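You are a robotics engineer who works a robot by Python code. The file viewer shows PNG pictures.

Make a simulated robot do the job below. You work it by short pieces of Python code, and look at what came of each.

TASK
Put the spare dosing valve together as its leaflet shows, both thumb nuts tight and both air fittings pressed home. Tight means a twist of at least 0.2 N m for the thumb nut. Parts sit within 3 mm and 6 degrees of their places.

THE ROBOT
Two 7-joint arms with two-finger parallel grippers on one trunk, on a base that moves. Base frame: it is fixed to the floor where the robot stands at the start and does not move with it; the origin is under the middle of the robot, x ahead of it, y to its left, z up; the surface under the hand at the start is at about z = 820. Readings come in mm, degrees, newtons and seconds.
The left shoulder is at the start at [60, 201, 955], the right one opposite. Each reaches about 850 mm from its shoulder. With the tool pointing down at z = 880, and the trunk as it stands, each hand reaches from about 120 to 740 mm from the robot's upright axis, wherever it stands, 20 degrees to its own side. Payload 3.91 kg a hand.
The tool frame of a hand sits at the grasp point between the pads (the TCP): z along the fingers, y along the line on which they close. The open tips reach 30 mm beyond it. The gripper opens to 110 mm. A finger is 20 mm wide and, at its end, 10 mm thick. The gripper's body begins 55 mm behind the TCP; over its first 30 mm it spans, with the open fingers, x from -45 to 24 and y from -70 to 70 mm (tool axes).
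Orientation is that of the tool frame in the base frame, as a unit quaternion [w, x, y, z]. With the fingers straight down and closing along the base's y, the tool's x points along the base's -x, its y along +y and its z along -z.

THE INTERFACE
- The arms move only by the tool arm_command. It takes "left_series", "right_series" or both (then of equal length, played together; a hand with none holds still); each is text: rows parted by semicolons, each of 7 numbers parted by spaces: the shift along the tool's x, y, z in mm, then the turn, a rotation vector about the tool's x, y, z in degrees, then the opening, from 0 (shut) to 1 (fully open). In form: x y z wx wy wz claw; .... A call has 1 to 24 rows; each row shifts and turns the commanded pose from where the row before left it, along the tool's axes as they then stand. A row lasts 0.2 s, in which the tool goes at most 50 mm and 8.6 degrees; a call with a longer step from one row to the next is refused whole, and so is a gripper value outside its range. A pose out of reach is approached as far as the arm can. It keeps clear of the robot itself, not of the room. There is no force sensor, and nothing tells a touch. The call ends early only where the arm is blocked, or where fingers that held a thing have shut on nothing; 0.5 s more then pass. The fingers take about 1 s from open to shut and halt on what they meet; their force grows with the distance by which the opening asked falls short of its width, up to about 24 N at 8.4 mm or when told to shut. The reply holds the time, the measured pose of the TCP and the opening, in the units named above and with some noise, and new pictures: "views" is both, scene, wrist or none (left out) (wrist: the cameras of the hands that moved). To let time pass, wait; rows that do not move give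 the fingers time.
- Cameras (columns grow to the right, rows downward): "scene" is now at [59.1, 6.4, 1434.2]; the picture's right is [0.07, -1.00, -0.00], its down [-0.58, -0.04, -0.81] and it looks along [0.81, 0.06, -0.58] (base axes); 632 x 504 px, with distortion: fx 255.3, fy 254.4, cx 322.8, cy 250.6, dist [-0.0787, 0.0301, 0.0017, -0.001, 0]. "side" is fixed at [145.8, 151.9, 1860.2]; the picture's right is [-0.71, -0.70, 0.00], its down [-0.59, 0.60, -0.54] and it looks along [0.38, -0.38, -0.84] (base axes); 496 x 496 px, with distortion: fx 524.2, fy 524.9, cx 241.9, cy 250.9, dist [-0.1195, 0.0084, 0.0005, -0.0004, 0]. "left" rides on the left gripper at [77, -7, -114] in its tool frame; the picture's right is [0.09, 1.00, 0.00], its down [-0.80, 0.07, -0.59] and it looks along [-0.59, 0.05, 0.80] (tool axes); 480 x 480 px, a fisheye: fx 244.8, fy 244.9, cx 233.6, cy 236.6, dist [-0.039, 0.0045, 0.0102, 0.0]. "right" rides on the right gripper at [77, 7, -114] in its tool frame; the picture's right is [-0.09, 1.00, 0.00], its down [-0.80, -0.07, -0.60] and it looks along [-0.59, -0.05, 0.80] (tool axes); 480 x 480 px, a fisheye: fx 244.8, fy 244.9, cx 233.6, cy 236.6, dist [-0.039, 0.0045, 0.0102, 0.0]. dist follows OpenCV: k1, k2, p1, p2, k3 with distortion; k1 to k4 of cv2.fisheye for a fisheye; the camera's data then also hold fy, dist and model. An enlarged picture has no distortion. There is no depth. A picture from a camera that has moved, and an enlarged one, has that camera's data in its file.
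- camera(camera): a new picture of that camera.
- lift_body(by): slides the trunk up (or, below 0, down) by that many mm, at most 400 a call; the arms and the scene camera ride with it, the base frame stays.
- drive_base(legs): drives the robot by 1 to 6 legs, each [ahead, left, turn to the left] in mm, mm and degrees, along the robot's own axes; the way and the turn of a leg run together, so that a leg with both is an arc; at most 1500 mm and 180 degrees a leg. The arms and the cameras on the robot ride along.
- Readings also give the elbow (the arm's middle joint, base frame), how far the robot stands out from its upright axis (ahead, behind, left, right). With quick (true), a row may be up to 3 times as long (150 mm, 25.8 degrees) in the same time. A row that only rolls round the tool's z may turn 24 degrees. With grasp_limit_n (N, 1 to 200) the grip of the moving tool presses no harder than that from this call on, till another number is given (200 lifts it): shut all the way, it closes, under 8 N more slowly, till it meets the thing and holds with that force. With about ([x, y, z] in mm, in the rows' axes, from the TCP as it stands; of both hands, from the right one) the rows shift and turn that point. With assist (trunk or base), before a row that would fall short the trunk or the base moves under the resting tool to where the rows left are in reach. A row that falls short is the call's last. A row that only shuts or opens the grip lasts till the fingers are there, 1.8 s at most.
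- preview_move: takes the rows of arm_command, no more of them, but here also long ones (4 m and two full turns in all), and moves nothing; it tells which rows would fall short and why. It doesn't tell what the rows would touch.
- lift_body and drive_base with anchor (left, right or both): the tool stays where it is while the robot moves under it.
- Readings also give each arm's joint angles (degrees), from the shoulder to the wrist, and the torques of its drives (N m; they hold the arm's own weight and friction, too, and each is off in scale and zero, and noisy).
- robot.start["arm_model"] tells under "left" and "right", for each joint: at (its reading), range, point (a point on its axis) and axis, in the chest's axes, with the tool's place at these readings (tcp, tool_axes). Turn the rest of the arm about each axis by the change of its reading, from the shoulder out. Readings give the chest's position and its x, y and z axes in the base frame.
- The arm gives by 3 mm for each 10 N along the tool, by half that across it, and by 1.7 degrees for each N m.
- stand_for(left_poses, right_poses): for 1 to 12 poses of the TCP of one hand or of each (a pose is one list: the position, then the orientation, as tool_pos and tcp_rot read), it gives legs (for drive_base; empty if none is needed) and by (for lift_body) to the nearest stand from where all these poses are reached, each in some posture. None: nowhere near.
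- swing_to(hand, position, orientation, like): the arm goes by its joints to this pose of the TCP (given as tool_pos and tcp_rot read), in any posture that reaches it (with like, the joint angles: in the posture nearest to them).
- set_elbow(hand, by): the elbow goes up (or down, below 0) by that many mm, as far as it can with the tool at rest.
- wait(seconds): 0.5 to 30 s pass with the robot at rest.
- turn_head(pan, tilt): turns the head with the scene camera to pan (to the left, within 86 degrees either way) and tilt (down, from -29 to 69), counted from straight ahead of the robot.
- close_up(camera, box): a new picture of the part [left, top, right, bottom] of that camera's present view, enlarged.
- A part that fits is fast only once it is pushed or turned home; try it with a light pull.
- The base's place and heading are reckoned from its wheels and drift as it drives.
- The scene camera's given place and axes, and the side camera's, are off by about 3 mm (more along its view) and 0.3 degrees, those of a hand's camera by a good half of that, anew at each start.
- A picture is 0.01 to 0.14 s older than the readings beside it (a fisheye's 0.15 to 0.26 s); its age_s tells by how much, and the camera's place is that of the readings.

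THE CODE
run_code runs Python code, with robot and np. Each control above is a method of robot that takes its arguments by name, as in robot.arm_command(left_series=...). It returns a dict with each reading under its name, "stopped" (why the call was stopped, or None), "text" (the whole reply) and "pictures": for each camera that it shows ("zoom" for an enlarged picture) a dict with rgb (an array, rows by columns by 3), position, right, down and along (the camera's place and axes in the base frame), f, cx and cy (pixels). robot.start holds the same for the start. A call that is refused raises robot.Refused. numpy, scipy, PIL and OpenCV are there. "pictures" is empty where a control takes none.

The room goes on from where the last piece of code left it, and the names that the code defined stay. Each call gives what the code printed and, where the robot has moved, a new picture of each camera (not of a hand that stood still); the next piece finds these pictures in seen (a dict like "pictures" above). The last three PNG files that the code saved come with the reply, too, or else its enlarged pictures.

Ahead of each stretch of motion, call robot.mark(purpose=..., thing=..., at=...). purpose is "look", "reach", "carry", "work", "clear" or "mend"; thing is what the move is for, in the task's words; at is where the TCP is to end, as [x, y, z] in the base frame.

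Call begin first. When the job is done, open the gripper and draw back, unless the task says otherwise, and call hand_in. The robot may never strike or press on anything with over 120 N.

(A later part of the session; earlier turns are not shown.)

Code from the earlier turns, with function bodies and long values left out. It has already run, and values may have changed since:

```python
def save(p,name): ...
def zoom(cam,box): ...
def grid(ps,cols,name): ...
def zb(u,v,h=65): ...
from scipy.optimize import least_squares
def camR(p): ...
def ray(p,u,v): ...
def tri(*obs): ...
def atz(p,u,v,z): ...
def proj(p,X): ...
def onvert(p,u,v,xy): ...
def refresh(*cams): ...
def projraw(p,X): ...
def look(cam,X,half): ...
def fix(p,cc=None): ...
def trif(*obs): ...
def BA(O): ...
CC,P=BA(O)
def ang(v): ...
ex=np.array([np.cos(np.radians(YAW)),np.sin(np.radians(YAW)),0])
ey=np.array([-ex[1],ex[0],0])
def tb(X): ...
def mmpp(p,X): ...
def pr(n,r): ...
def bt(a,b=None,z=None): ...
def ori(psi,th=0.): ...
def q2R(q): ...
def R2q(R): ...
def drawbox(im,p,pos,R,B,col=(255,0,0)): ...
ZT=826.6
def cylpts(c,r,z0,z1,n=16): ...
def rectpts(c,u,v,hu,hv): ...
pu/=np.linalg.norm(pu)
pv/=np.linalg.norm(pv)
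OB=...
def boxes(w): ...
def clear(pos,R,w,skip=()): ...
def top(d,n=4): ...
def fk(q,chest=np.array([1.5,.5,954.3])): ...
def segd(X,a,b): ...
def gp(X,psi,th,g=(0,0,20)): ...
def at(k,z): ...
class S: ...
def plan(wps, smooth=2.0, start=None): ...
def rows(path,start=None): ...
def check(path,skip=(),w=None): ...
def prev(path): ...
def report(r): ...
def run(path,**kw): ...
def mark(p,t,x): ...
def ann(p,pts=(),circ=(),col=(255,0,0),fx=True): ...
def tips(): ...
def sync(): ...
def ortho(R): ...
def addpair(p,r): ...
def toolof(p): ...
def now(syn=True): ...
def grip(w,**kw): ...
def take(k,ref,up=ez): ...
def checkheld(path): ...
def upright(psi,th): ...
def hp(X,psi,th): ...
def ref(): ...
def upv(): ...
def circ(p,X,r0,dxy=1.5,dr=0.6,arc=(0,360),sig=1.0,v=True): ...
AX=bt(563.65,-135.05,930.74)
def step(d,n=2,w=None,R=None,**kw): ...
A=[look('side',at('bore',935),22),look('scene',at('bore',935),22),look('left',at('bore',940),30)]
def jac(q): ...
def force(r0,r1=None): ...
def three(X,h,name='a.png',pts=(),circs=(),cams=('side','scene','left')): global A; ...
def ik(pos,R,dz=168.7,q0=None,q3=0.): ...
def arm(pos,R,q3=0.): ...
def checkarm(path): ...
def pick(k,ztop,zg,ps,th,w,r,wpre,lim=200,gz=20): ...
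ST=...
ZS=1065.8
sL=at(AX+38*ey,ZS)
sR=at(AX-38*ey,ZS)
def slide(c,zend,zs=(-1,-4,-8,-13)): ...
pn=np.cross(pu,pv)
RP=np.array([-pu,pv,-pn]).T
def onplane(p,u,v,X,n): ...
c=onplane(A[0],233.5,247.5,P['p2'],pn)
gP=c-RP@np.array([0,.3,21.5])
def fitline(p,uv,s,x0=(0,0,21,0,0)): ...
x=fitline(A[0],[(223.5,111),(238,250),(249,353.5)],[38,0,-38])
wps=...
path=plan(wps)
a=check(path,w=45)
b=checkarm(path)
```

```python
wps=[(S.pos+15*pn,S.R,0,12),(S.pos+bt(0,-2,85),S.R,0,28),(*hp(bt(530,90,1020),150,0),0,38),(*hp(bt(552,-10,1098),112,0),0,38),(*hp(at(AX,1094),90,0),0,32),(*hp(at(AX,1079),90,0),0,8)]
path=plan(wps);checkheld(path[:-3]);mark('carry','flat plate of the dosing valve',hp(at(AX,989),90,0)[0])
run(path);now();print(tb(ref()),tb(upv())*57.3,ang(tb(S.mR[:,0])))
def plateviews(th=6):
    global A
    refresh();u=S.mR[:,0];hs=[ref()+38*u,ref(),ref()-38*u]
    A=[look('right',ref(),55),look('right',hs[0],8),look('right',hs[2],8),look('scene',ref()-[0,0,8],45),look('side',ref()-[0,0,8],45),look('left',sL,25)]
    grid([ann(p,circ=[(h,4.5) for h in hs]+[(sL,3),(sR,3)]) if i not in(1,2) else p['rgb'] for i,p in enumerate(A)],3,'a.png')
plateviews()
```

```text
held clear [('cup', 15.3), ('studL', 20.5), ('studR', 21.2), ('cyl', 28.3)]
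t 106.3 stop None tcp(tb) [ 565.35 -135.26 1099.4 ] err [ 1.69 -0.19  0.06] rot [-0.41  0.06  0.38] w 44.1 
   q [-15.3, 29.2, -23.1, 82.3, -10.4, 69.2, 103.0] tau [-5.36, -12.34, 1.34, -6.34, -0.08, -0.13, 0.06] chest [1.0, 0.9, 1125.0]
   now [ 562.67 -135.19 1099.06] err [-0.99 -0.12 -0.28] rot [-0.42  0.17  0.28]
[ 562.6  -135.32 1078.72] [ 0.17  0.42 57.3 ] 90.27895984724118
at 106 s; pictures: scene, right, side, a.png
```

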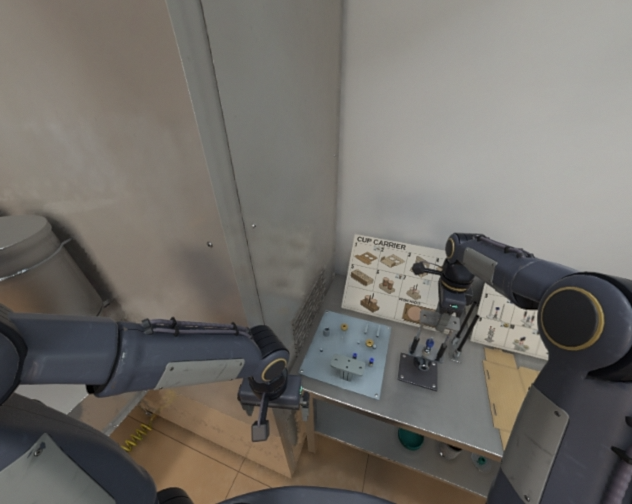

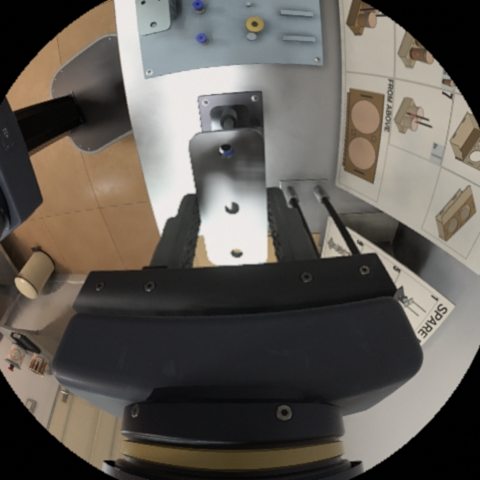

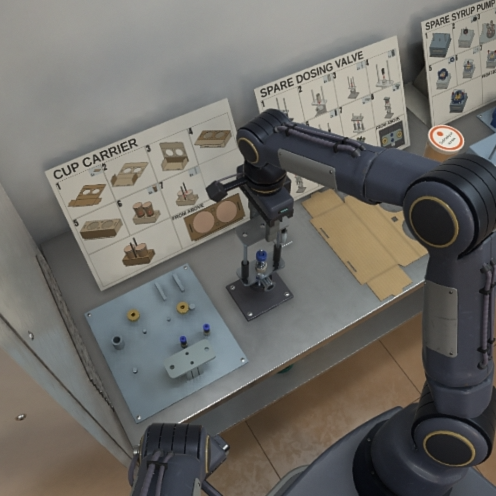

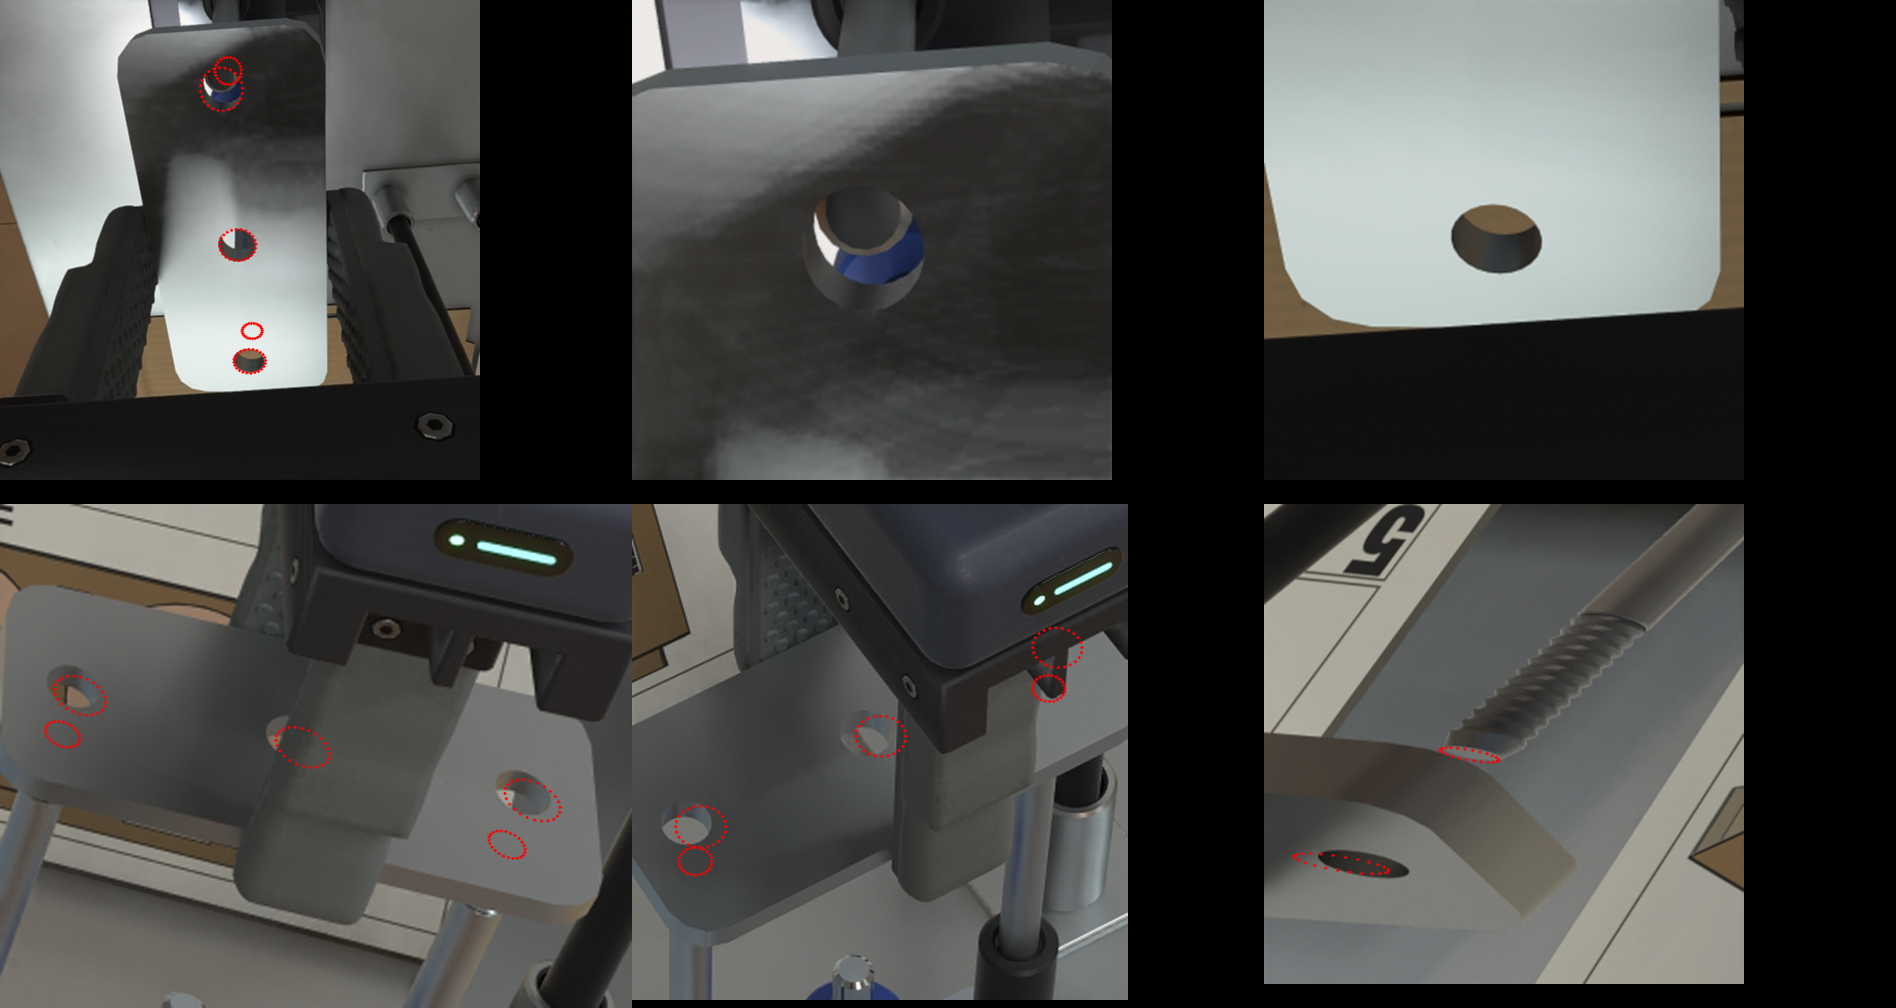

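```python
H,e=trif((A[4],54,318),(A[3],73,185),(A[5],99,359));pr('hole',(H,e))
Q,e=trif((ST[2],245,258),(ST[4],285,264),(A[5],208,249));pr('stud',(Q,e));print(tb(Q-H))
hL=atz(fix(A[3]),73,185,H[2]);hR=atz(fix(A[3]),523,289,H[2]+0.5);print('yaw scene',ang(tb(hL-hR)),ang(tb(atz(fix(ST[4]),285,264,ZS)-atz(fix(ST[5]),286,267,ZS))))
h0=ref()+38*S.mR[:,0];c1,_=circ(A[1],h0,4.5,dxy=.8,dr=.2)
for dz in(12,13,14):
    c2=atz(fix(A[1]),231.5,213,h0[2]-dz);c2,_=circ(A[1],c2,2.95,dxy=.4,dr=.1,v=False);print(dz,tb(c2-c1))
```

```text
hole [ 521.99 -235.36 1077.53] table [ 564.46  -96.19 1077.53] [0.51 0.27 0.3 ]
stud [ 521.04 -235.71 1065.62] table [ 563.63  -96.76 1065.62] [0.15 0.11 0.09]
[ -0.83  -0.58 -11.92]
yaw scene 90.73547393952028 89.92032831132995
   circ right [ 562.33  -97.55 1078.16] d [-0.08 -0.23] r 4.51 score 2.61
12 [ -0.39  -0.67 -12.  ]
13 [ -0.44  -0.93 -13.  ]
14 [ -0.5   -1.21 -14.  ]
at 106 s; pictures: none, as the robot has not moved
```

```python
R=upright(89.95,0);tgt=ref()+bt(-0.75,-0.6,-4)
step(tgt-R@S.g-S.pos,R=R)
h0=ref()+38*S.mR[:,0];h=look('right',h0,8);c1,_=circ(h,h0,4.5,dxy=.8,dr=.1);c2,r2=circ(h,c1-[0,0,8],2.95,dxy=1.6,dr=.1);d=c2-c1;print(tb(d))
grid([ann(h,circ=[(c1,4.5),(c2,r2)]),h,look('left',sL,25)],3,'a.png')
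```

```text
t 107.3 stop None tcp(tb) [ 563.66 -135.91 1096.9 ] err [1.8  0.04 1.84] rot [ 0.28 -0.18 -0.21] w 44.1 
   q [-14.9, 29.0, -23.0, 83.0, -10.0, 68.2, 103.1] tau [-5.4, -12.29, 1.33, -6.66, -0.04, -0.11, 0.06] chest [1.0, 0.9, 1125.0]
   now [ 562.52 -135.37 1096.15] err [0.66 0.57 1.08] rot [ 0.22 -0.2  -0.16]
   ref [ 562.58 -135.27 1075.81] up [-0.2  -0.22 57.3 ]
   circ right [ 562.63  -97.5  1075.67] d [-0.08 -0.23] r 4.51 score 2.76
   circ right [ 562.35  -97.51 1067.67] d [-0.28 -0.01] r 2.93 score 2.92
[-0.28 -0.01 -8.  ]
at 107 s; pictures: scene, right, side, a.png
```

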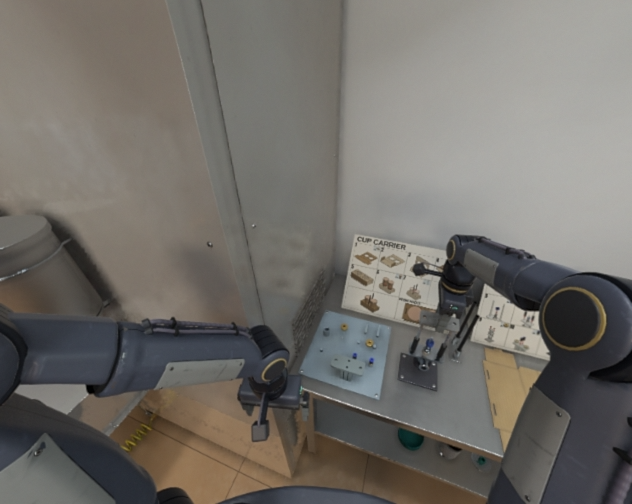

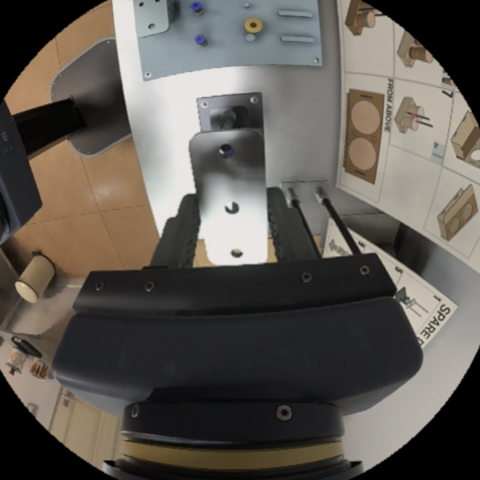

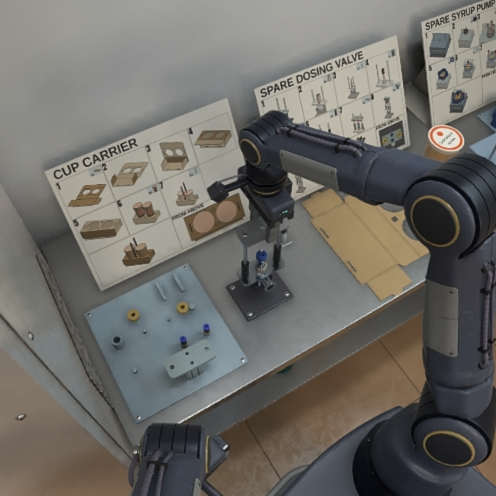

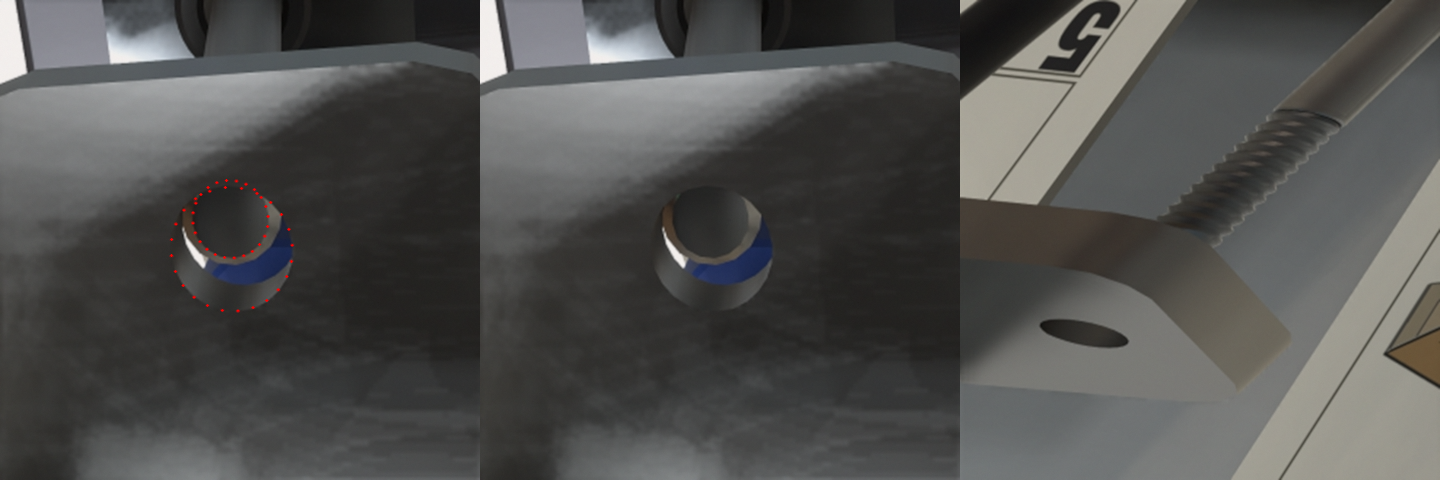

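```python
r0=S.last;d=bt(-0.25,-0.2,0)
run([(S.pos+d+[0,0,z],S.R,0) for z in(-2,-5,-9,-14)]);now(False);print(tb(ref()));F=force(r0)
three(ref()-[0,0,5],50,cams=('right','side','scene'))
```

```text
t 108.4 stop None tcp(tb) [ 562.14 -136.41 1082.1 ] err [-0.13 -0.84 -0.05] rot [-0.01 -0.07  0.11] w 44.1 
   q [-14.6, 29.7, -23.1, 84.5, -9.9, 65.9, 103.0] tau [-5.14, -12.53, 1.67, -5.98, 0.4, 0.2, 0.06] chest [1.2, 0.7, 1125.0]
   now [ 561.48 -136.18 1083.41] err [-0.78 -0.61  1.27] rot [-0.12 -0.   -0.03]
[ 561.54 -136.12 1063.07]
   pushes with (table axes) [-1.93  1.14 -0.03]
at 108 s; pictures: scene, right, side, a.png
```

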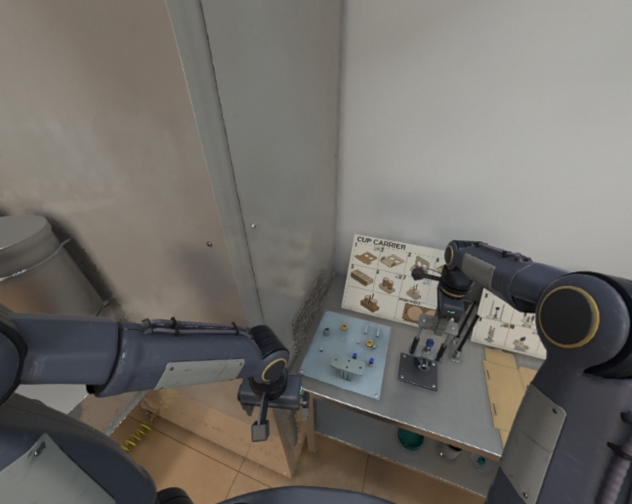

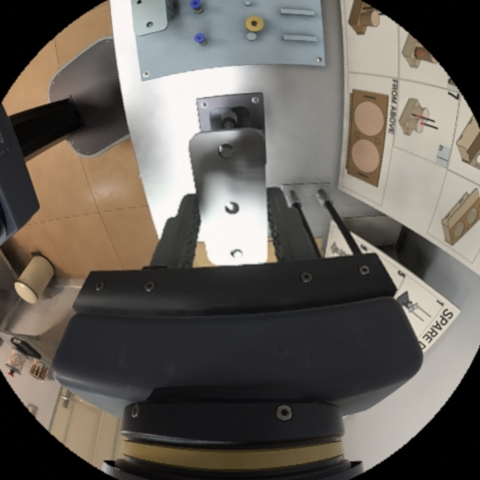

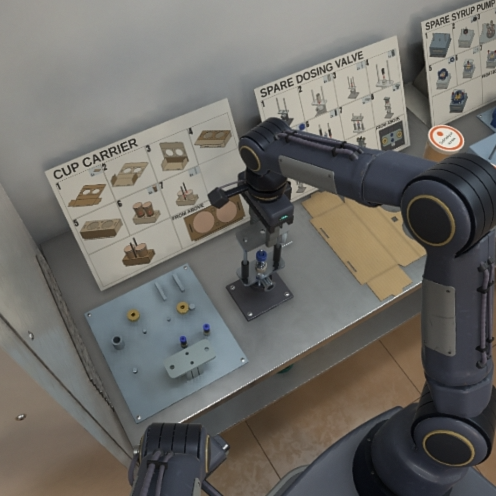

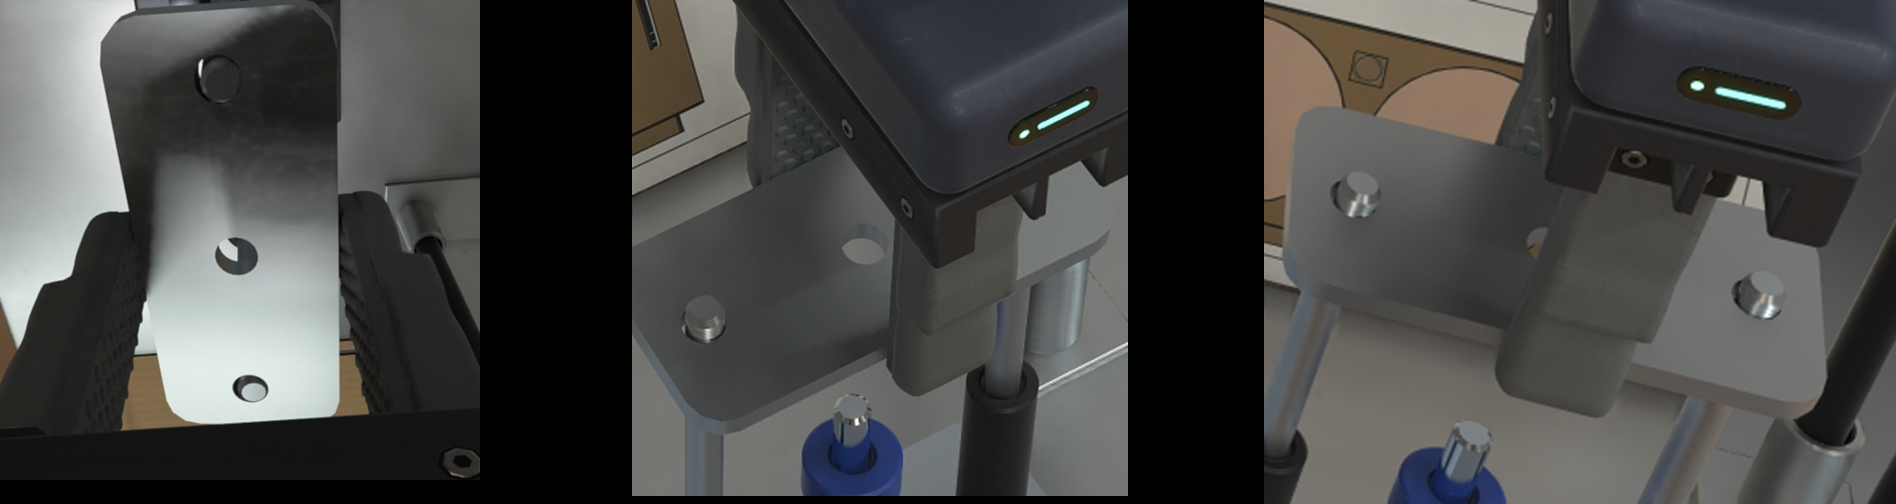

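```python
for cam in('side','scene','left'): circ(look(cam,at(AX,999),8),at(AX,998.6),2.95,dxy=1.6,dr=.1)
path=plan([(S.pos+bt(0.7,0.1,-55),S.R,0,14)],1.5);run(path);now(False);print(tb(ref()));force(r0)
three(at(AX,1000),20,cams=('right','side','left'))
```

```text
circ side [ 565.11 -134.25  998.6 ] d [1.46 0.8 ] r 2.99 score 3.57
   circ scene [ 565.32 -135.    998.6 ] d [1.67 0.05] r 2.93 score 3.36
   circ left [ 564.45 -134.37  998.6 ] d [0.8  0.68] r 3.05 score 5.78
t 110.1 stop None tcp(tb) [ 563.33 -136.61 1025.9 ] err [ 0.36 -1.14 -1.25] rot [-0.03  0.09  0.27] w 44.1 
   q [-11.9, 33.9, -23.0, 88.7, -9.0, 57.0, 102.2] tau [-4.63, -13.76, 0.89, -4.99, -0.04, 0.28, 0.07] chest [1.2, 1.0, 1125.0]
   now [ 561.31 -136.06 1026.1 ] err [-1.66 -0.59 -1.04] rot [ 0.1  -0.09  0.03]
[ 561.4  -135.93 1005.76]
   pushes with (table axes) [-2.43 -1.02  0.07]
at 110 s; pictures: scene, right, side, a.png
```

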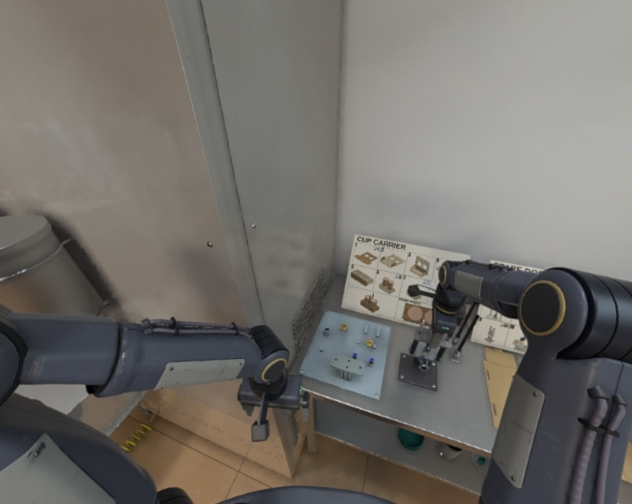

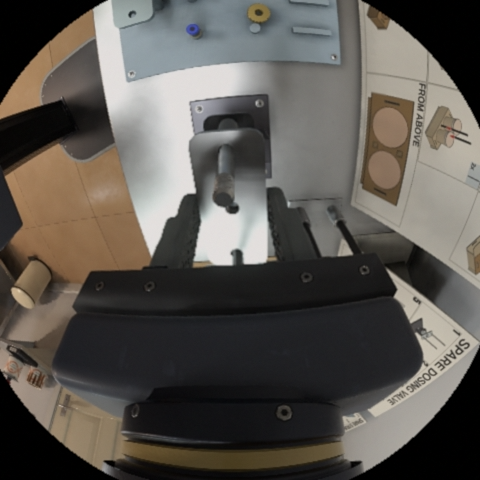

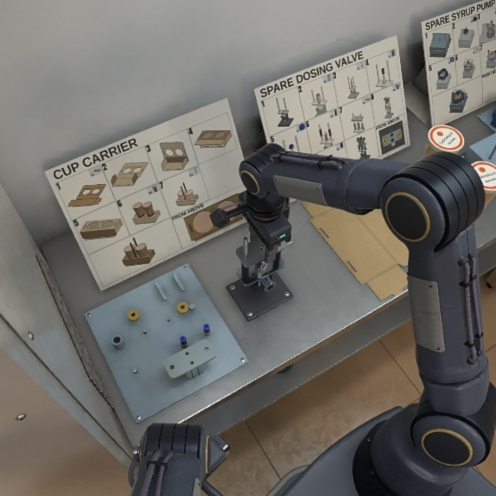

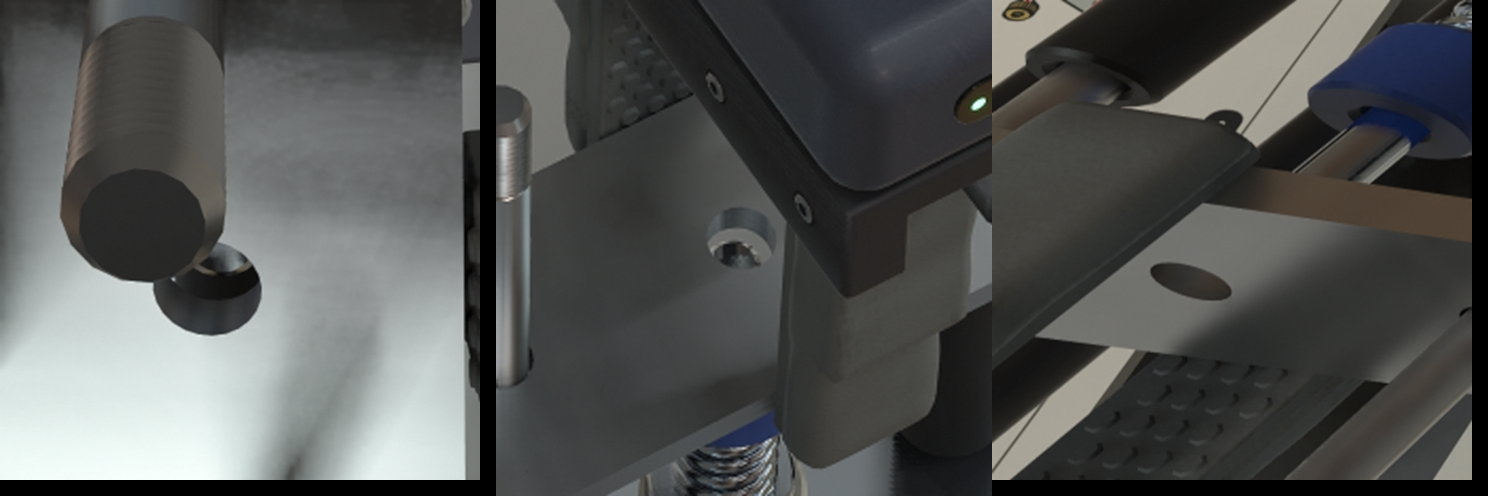

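```python
r1=S.last;d=bt(1.9,0.9,0)
run([(S.pos+d+[0,0,z],S.R,0) for z in(0,-2,-5,-8)]);now(False);print(tb(ref()));F=force(r1)
three(at(AX,1000),20,cams=('right','side','left'))
```

```text
t 111.1 stop None tcp(tb) [ 563.79 -136.39 1020.4 ] err [-1.08 -1.82  1.25] rot [0.02 0.34 0.27] w 44.1 
   q [-11.4, 35.0, -22.9, 88.2, -8.6, 56.8, 101.8] tau [-5.01, -13.31, 1.52, -7.86, 0.14, -0.96, 0.12] chest [1.3, -0.1, 1124.0]
   now [ 562.21 -136.34 1021.42] err [-2.65 -1.77  2.27] rot [0.05 0.34 0.08]
[ 562.15 -136.22 1001.08]
   pushes with (table axes) [ 6.2   2.03 -0.16]
at 111 s; pictures: scene, right, side, a.png
```

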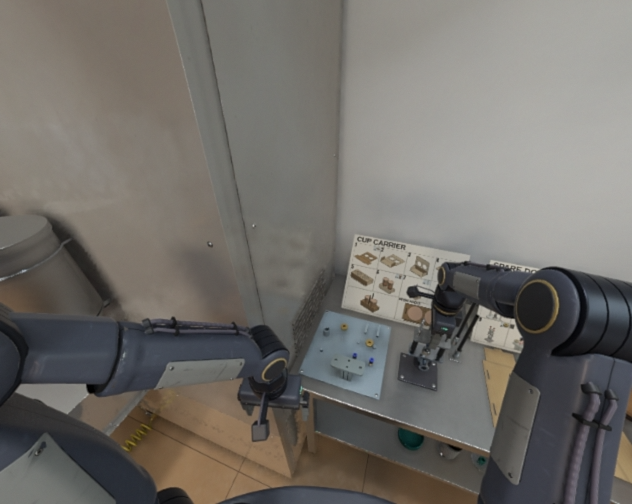

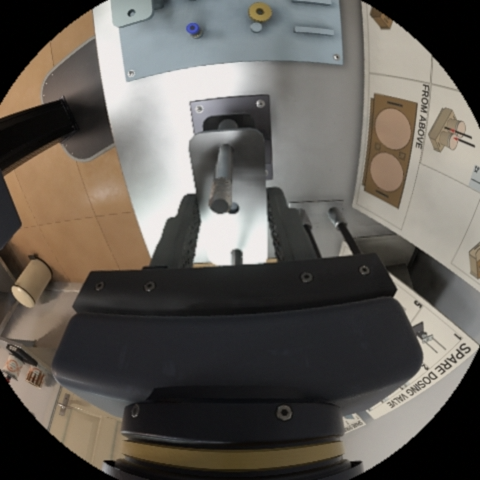

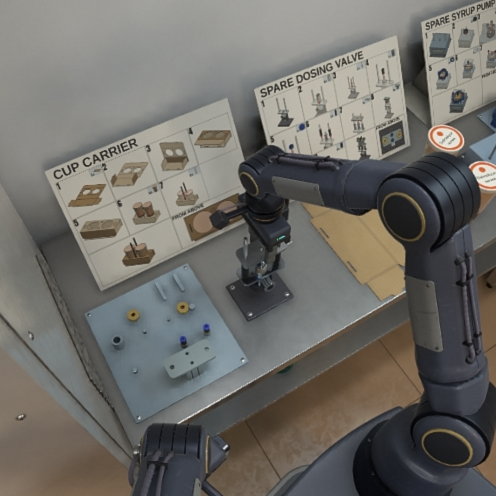

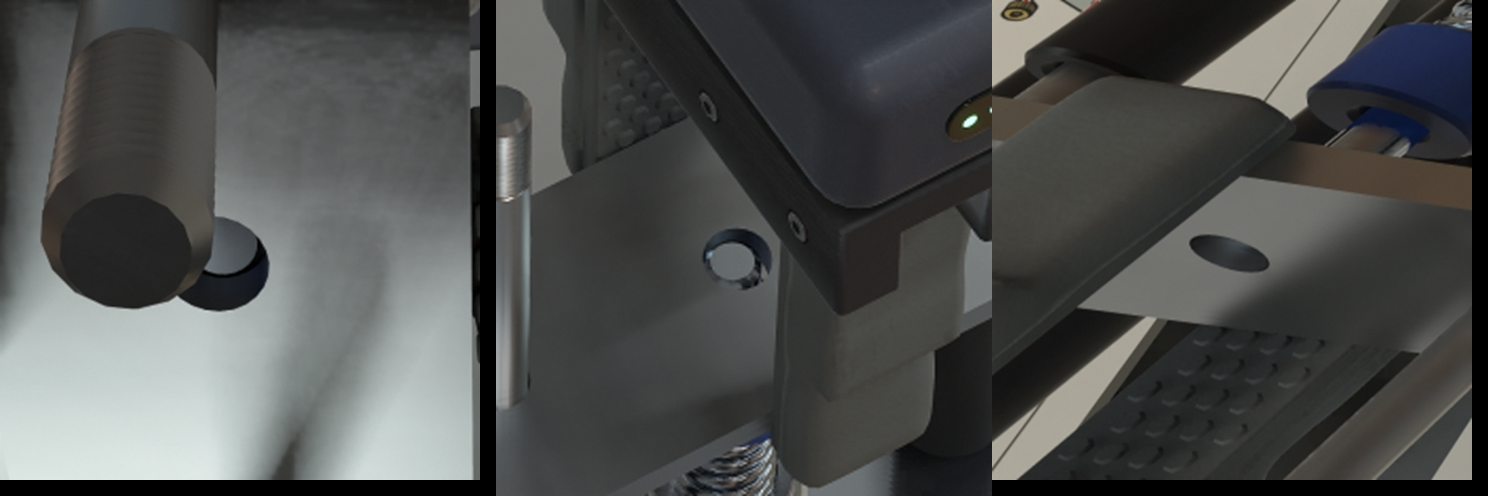

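```python
d=bt(-1.4,-0.7,0)
run([(S.pos+d+[0,0,z],S.R,0) for z in(-2,-6)]);now(False);print(tb(ref()));F=force(r1)
mark('clear','flat plate of the dosing valve',S.pos+[0,0,95])
grip(60);now()
three(at(AX,980),50,cams=('side','scene','left'))
```

```text
t 111.9 stop None tcp(tb) [ 562.98 -135.67 1013.5 ] err [-0.49 -0.4   0.35] rot [-0.05  0.25  0.11] w 44.1 
   q [-11.2, 35.4, -22.9, 89.0, -8.6, 55.3, 101.9] tau [-5.19, -14.2, 0.99, -6.2, -0.09, -0.34, 0.09] chest [1.1, -1.0, 1124.1]
   now [ 561.77 -137.46 1014.41] err [-1.7  -2.19  1.27] rot [0.11 0.13 0.03]
[ 561.78 -137.32  994.07]
   pushes with (table axes) [2.96 0.46 0.48]
t 112.6 stop None tcp(tb) [ 563.07 -135.65 1013.5 ] err [-0.39 -0.38  0.35] rot [-0.05  0.25  0.11] w 60.1 
   q [-11.2, 35.4, -22.9, 89.0, -8.5, 55.3, 101.9] tau [-4.84, -12.79, 1.1, -5.36, 0.0, -0.1, 0.02] chest [1.0, -1.0, 1124.1]
   now [ 561.81 -137.42 1014.3 ] err [-1.66 -2.15  1.16] rot [0.12 0.15 0.03]
at 113 s; pictures: scene, right, side, a.png
```

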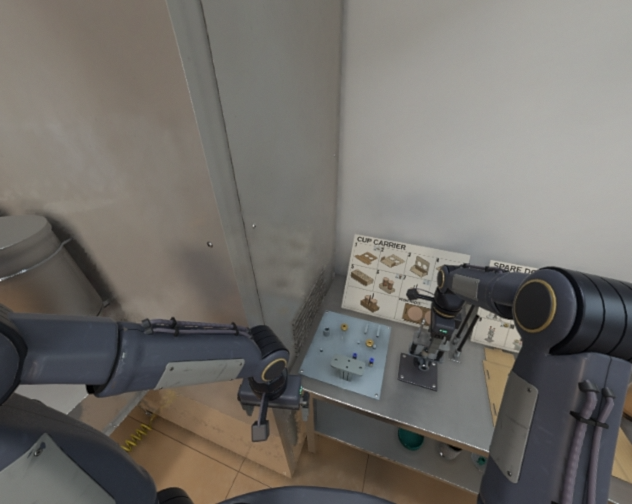

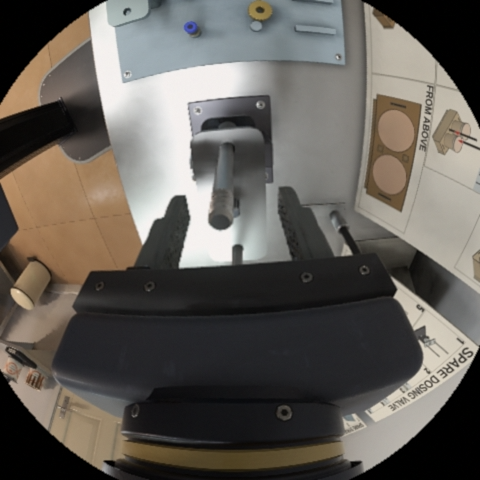

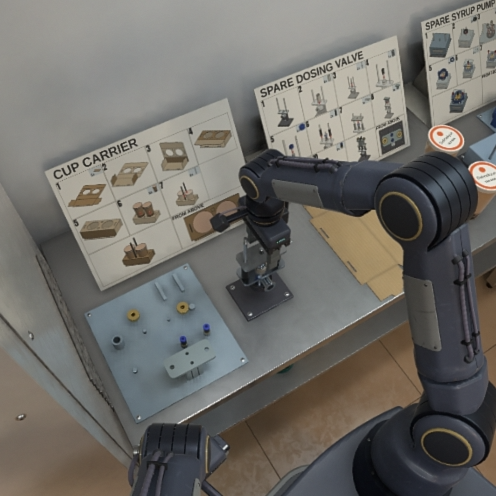

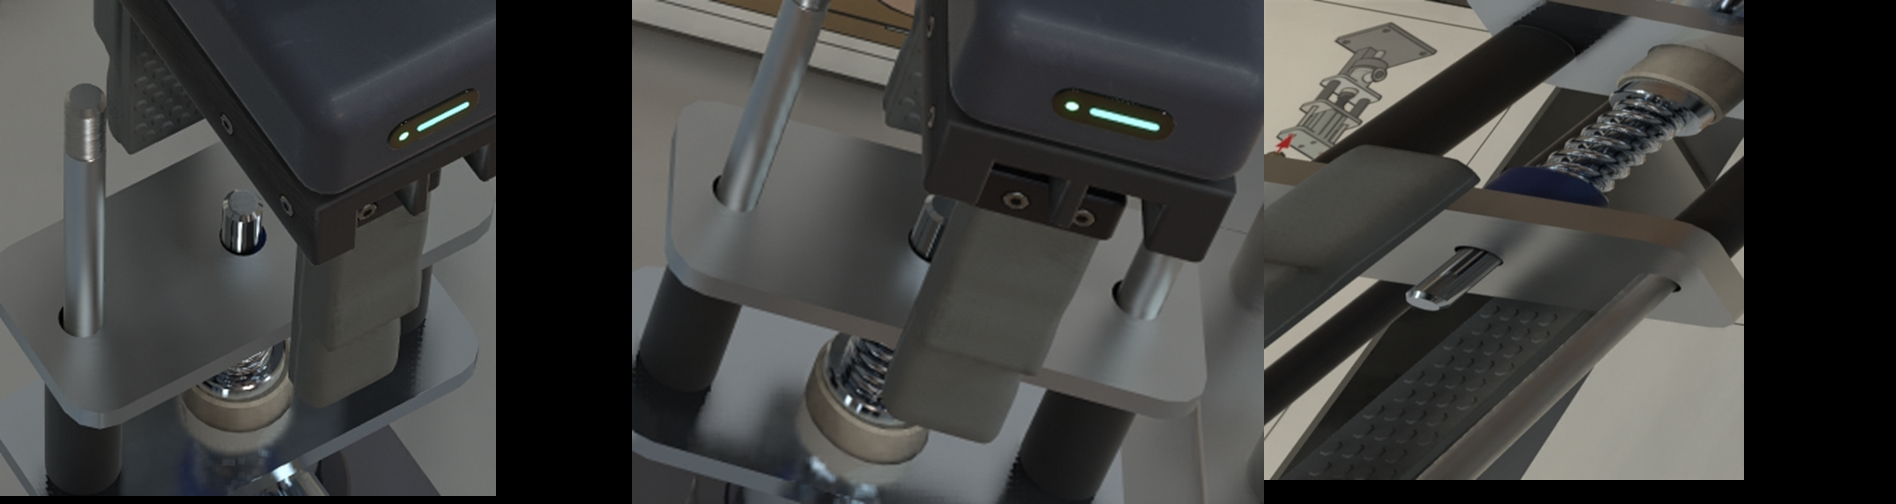

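```python
pr('plate centre hole',trif((A[0],243,236),(A[2],1478-1264,257)))
OB['plateIn']=rectpts(at(AX,986.6),ey,ex,50,22)
CY=(P['c1']+P['c4'])/2
gC,RC=gp(CY,89.1,0,(0,0,14))
path=plan([(S.pos+[0,0,35],S.R,60,18),(S.pos+bt(0,70,65),RC,62,32),(gC+bt(8,-25,90),RC,64,38),(gC+[0,0,28],RC,64,18)])
a=check(path[1:]);b=checkarm(path);print(top(clear(gC,RC,62)))
mark('reach','air cylinder of the dosing valve',gC);run(path);now()
three(CY,60,pts=[P['c1'],P['c2'],P['c3'],P['c4']],cams=('right','side','scene'))
```

```text
plate centre hole [ 512.43 -272.53  986.71] table [ 564.58 -134.56  986.71] [0.08 0.08]
14 rows; clear [('plateIn', 7.0), ('studR', 8.9), ('studL', 15.2), ('cyl', 15.5), ('stemIn', 19.7)]
   arm: forearm-stud 162 ikerr 0.0 q4min 83.0 q6max 67.0 q7 113.0 146.0
[('cyl', 8.9), ('fitA', 13.1), ('tray', 46.0), ('fitB', 51.0)]
t 116.6 stop None tcp(tb) [478.49  79.99 930.8 ] err [-0.37 -0.46  0.19] rot [-0.25  0.05  0.23] w 62.9 
   q [-33.4, 53.8, -19.6, 92.1, -4.8, 43.2, 129.5] tau [-4.79, -15.35, 0.47, -4.17, -0.05, -0.05, -0.02] chest [1.1, -0.3, 1124.8]
   now [478.86  80.94 930.92] err [0.   0.49 0.31] rot [-0.31 -0.02  0.19]
at 117 s; pictures: scene, right, side, a.png
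```

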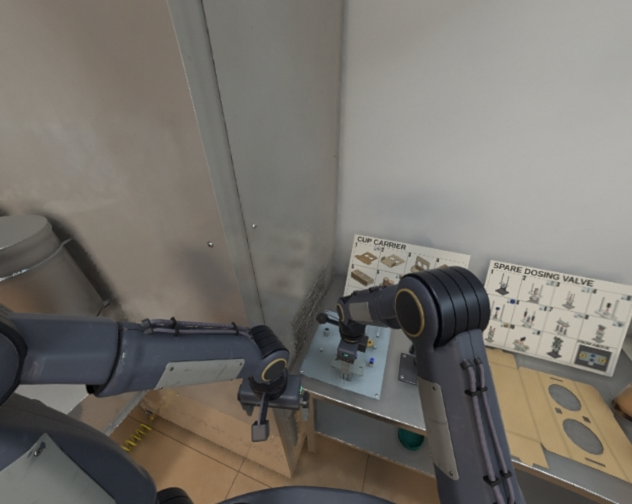

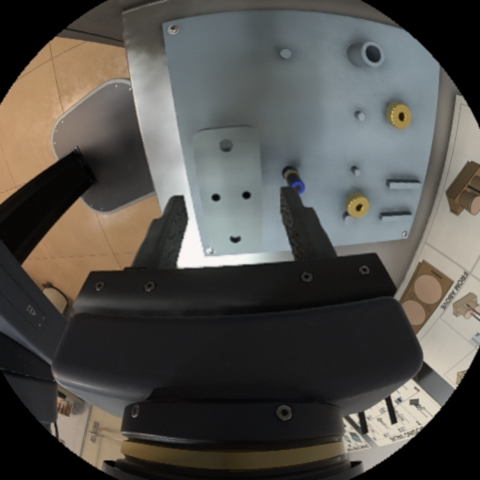

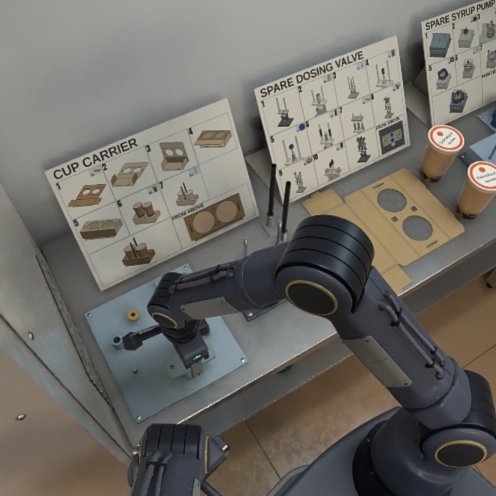

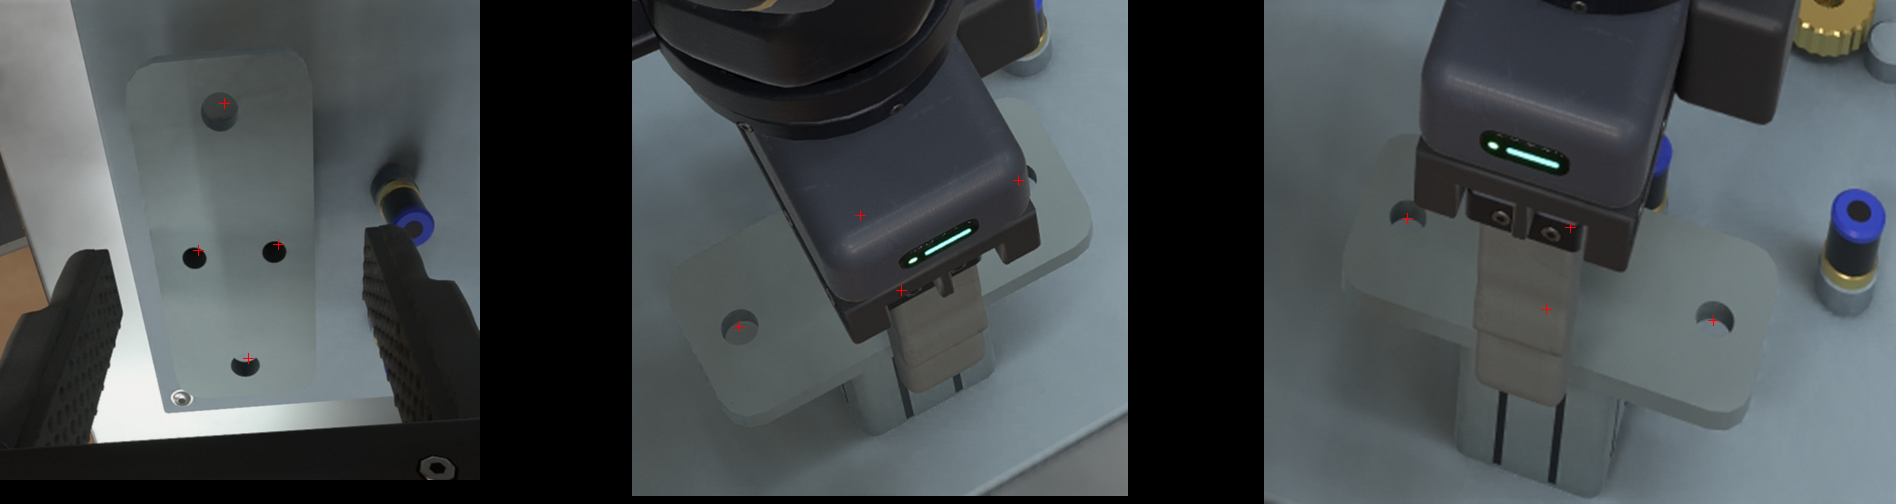

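```python
c=(atz(fix(A[0]),219.5,111,888.6)+atz(fix(A[0]),245,364.5,888.6))/2;print(tb(c-CY))
gC,RC=gp(c,89.1,0,(0,0,14))
run(plan([(gC,RC,56,9)],1.5));now()
run([(S.pos,S.R,50),(S.pos,S.R,0)]);now()
three(CY,60,pts=[P['c1'],P['c2'],P['c3'],P['c4']],cams=('right','side','scene'))
```

```text
[-1.18 -2.1  -0.01]
t 117.9 stop None tcp(tb) [478.    79.87 901.2 ] err [ 0.33  1.52 -1.4 ] rot [ 0.09 -0.07 -0.03] w 57.0 
   q [-31.3, 56.9, -18.3, 92.6, -5.7, 39.0, 130.3] tau [-5.16, -15.36, 0.61, -3.9, 0.02, -0.15, 0.01] chest [1.2, -0.3, 1125.1]
   now [478.74  79.41 900.35] err [ 1.06  1.06 -2.25] rot [-0.04 -0.02 -0.07]
t 119.4 stop None tcp(tb) [478.96  78.57 899.7 ] err [ 0.22 -0.84 -0.65] rot [ 0.45 -0.01 -0.02] w 44.0 
   q [-31.0, 56.7, -18.1, 92.8, -5.6, 38.7, 130.0] tau [-5.25, -16.2, 0.73, -4.18, 0.05, 0.01, -0.02] chest [1.3, -0.3, 1125.1]
   now [477.83  79.8  901.37] err [-0.91  0.39  1.02] rot [ 0.51  0.   -0.03]
at 119 s; pictures: scene, right, side, a.png
```

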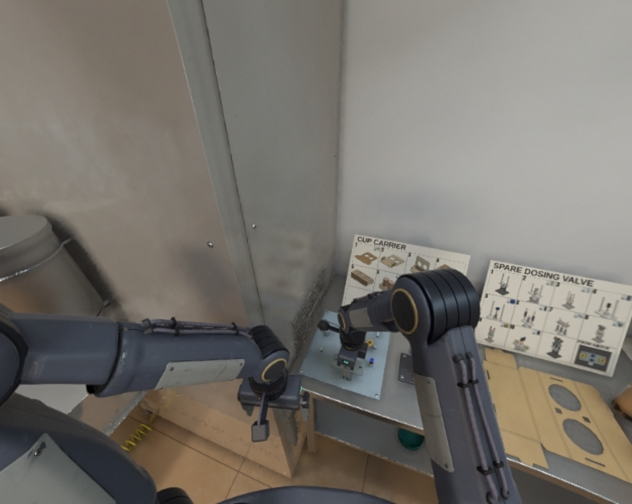

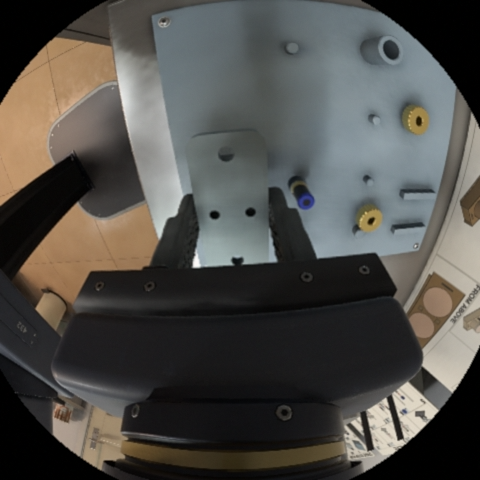

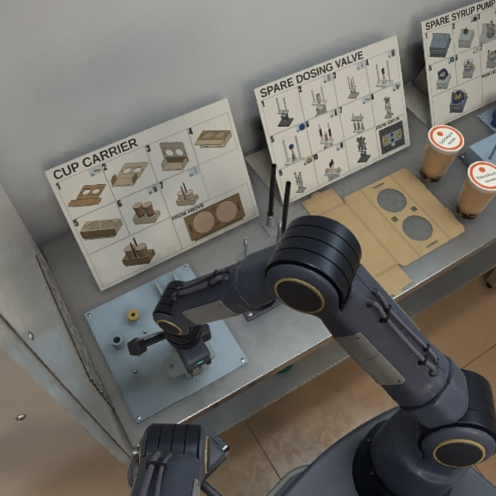

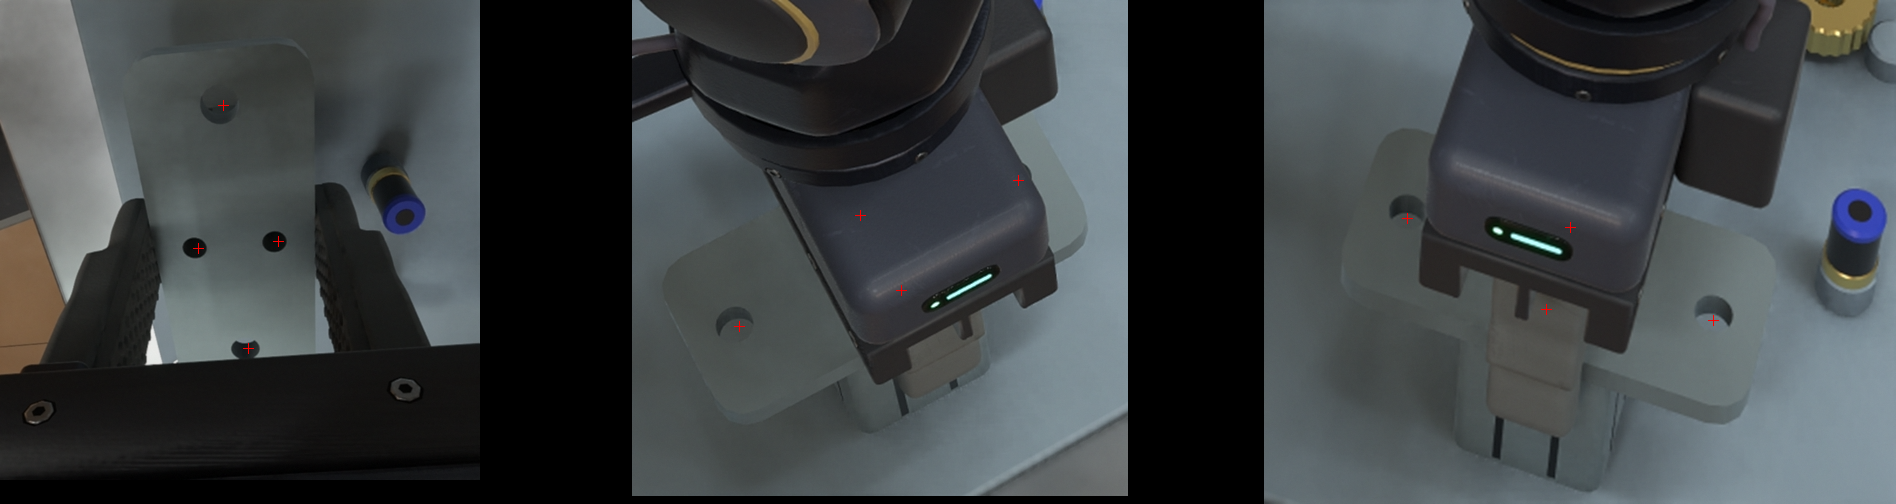

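```python
x=fitline(A[0],[(219,104.5),(234.3,244.7),(245.5,349.5)],[38,0,-38],(0,0,13,0,0))
OB['cyl']=np.r_[OB['cyl'],OB['cyl']-[0,0,8],np.concatenate([rectpts(at(CY,z),ex,ey,20,20) for z in np.linspace(ZT,880,8)])]
take('cyl',CY);S.g=x[:3].copy();S.up=np.array([x[4],0,-1.]);S.up/=np.linalg.norm(S.up)
wps=[(S.pos+[0,0,18],S.R,0,10),(S.pos+[0,0,65],S.R,0,26),(*hp(bt(485,-40,1075),90,0),0,36),(*hp(bt(500,-128,1094),90,0),0,32),(*hp(at(AX,1092),90,0),0,20),(*hp(at(AX,1080),90,0),0,8)]
path=plan(wps);a=check(path,w=45);h_=checkheld(path[:-3]);b=checkarm(path);assert a>5 and h_>8
mark('carry','air cylinder of the dosing valve',hp(at(AX,1049),90,0)[0])
run(path);now();print(tb(ref()),tb(upv())*57.3,ang(tb(S.mR[:,0])))
plateviews()
three(at(AX,1020),35,'b.png')
```

```text
line in tool [ 0.2   0.2  13.28] [-0.24  1.59] res [ 0.04 -0.   -0.09  0.01  0.05 -0.01]
held ref in tool [ 0.56  1.02 12.77] up [   0.83    0.01 -100.  ]
18 rows; clear [('fitA', 19.8), ('studL', 22.5), ('studR', 28.1), ('tray', 45.5), ('fitB', 53.8)]
   held clear [('studL', 10.1), ('studR', 16.4), ('fitA', 28.1), ('stemIn', 31.2)]
   arm: forearm-stud 193 ikerr 0.0 q4min 82.0 q6max 71.0 q7 110.0 147.0
t 124.1 stop None tcp(tb) [ 563.86 -136.68 1094.1 ] err [ 0.41 -1.07  0.83] rot [-0.37  0.07  0.06] w 44.0 
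   q [-16.2, 29.5, -26.1, 82.9, -6.6, 67.8, 100.2] tau [-5.45, -12.11, 1.27, -6.59, 0.1, -0.15, 0.06] chest [1.9, -2.0, 1124.3]
   now [ 562.1  -135.79 1095.55] err [-1.35 -0.17  2.28] rot [-0.41  0.07  0.04]
[ 562.28 -135.32 1082.28] [ 0.07  0.41 57.3 ] 90.04019457903317
at 124 s; pictures: scene, right, side, a.png, b.png
```

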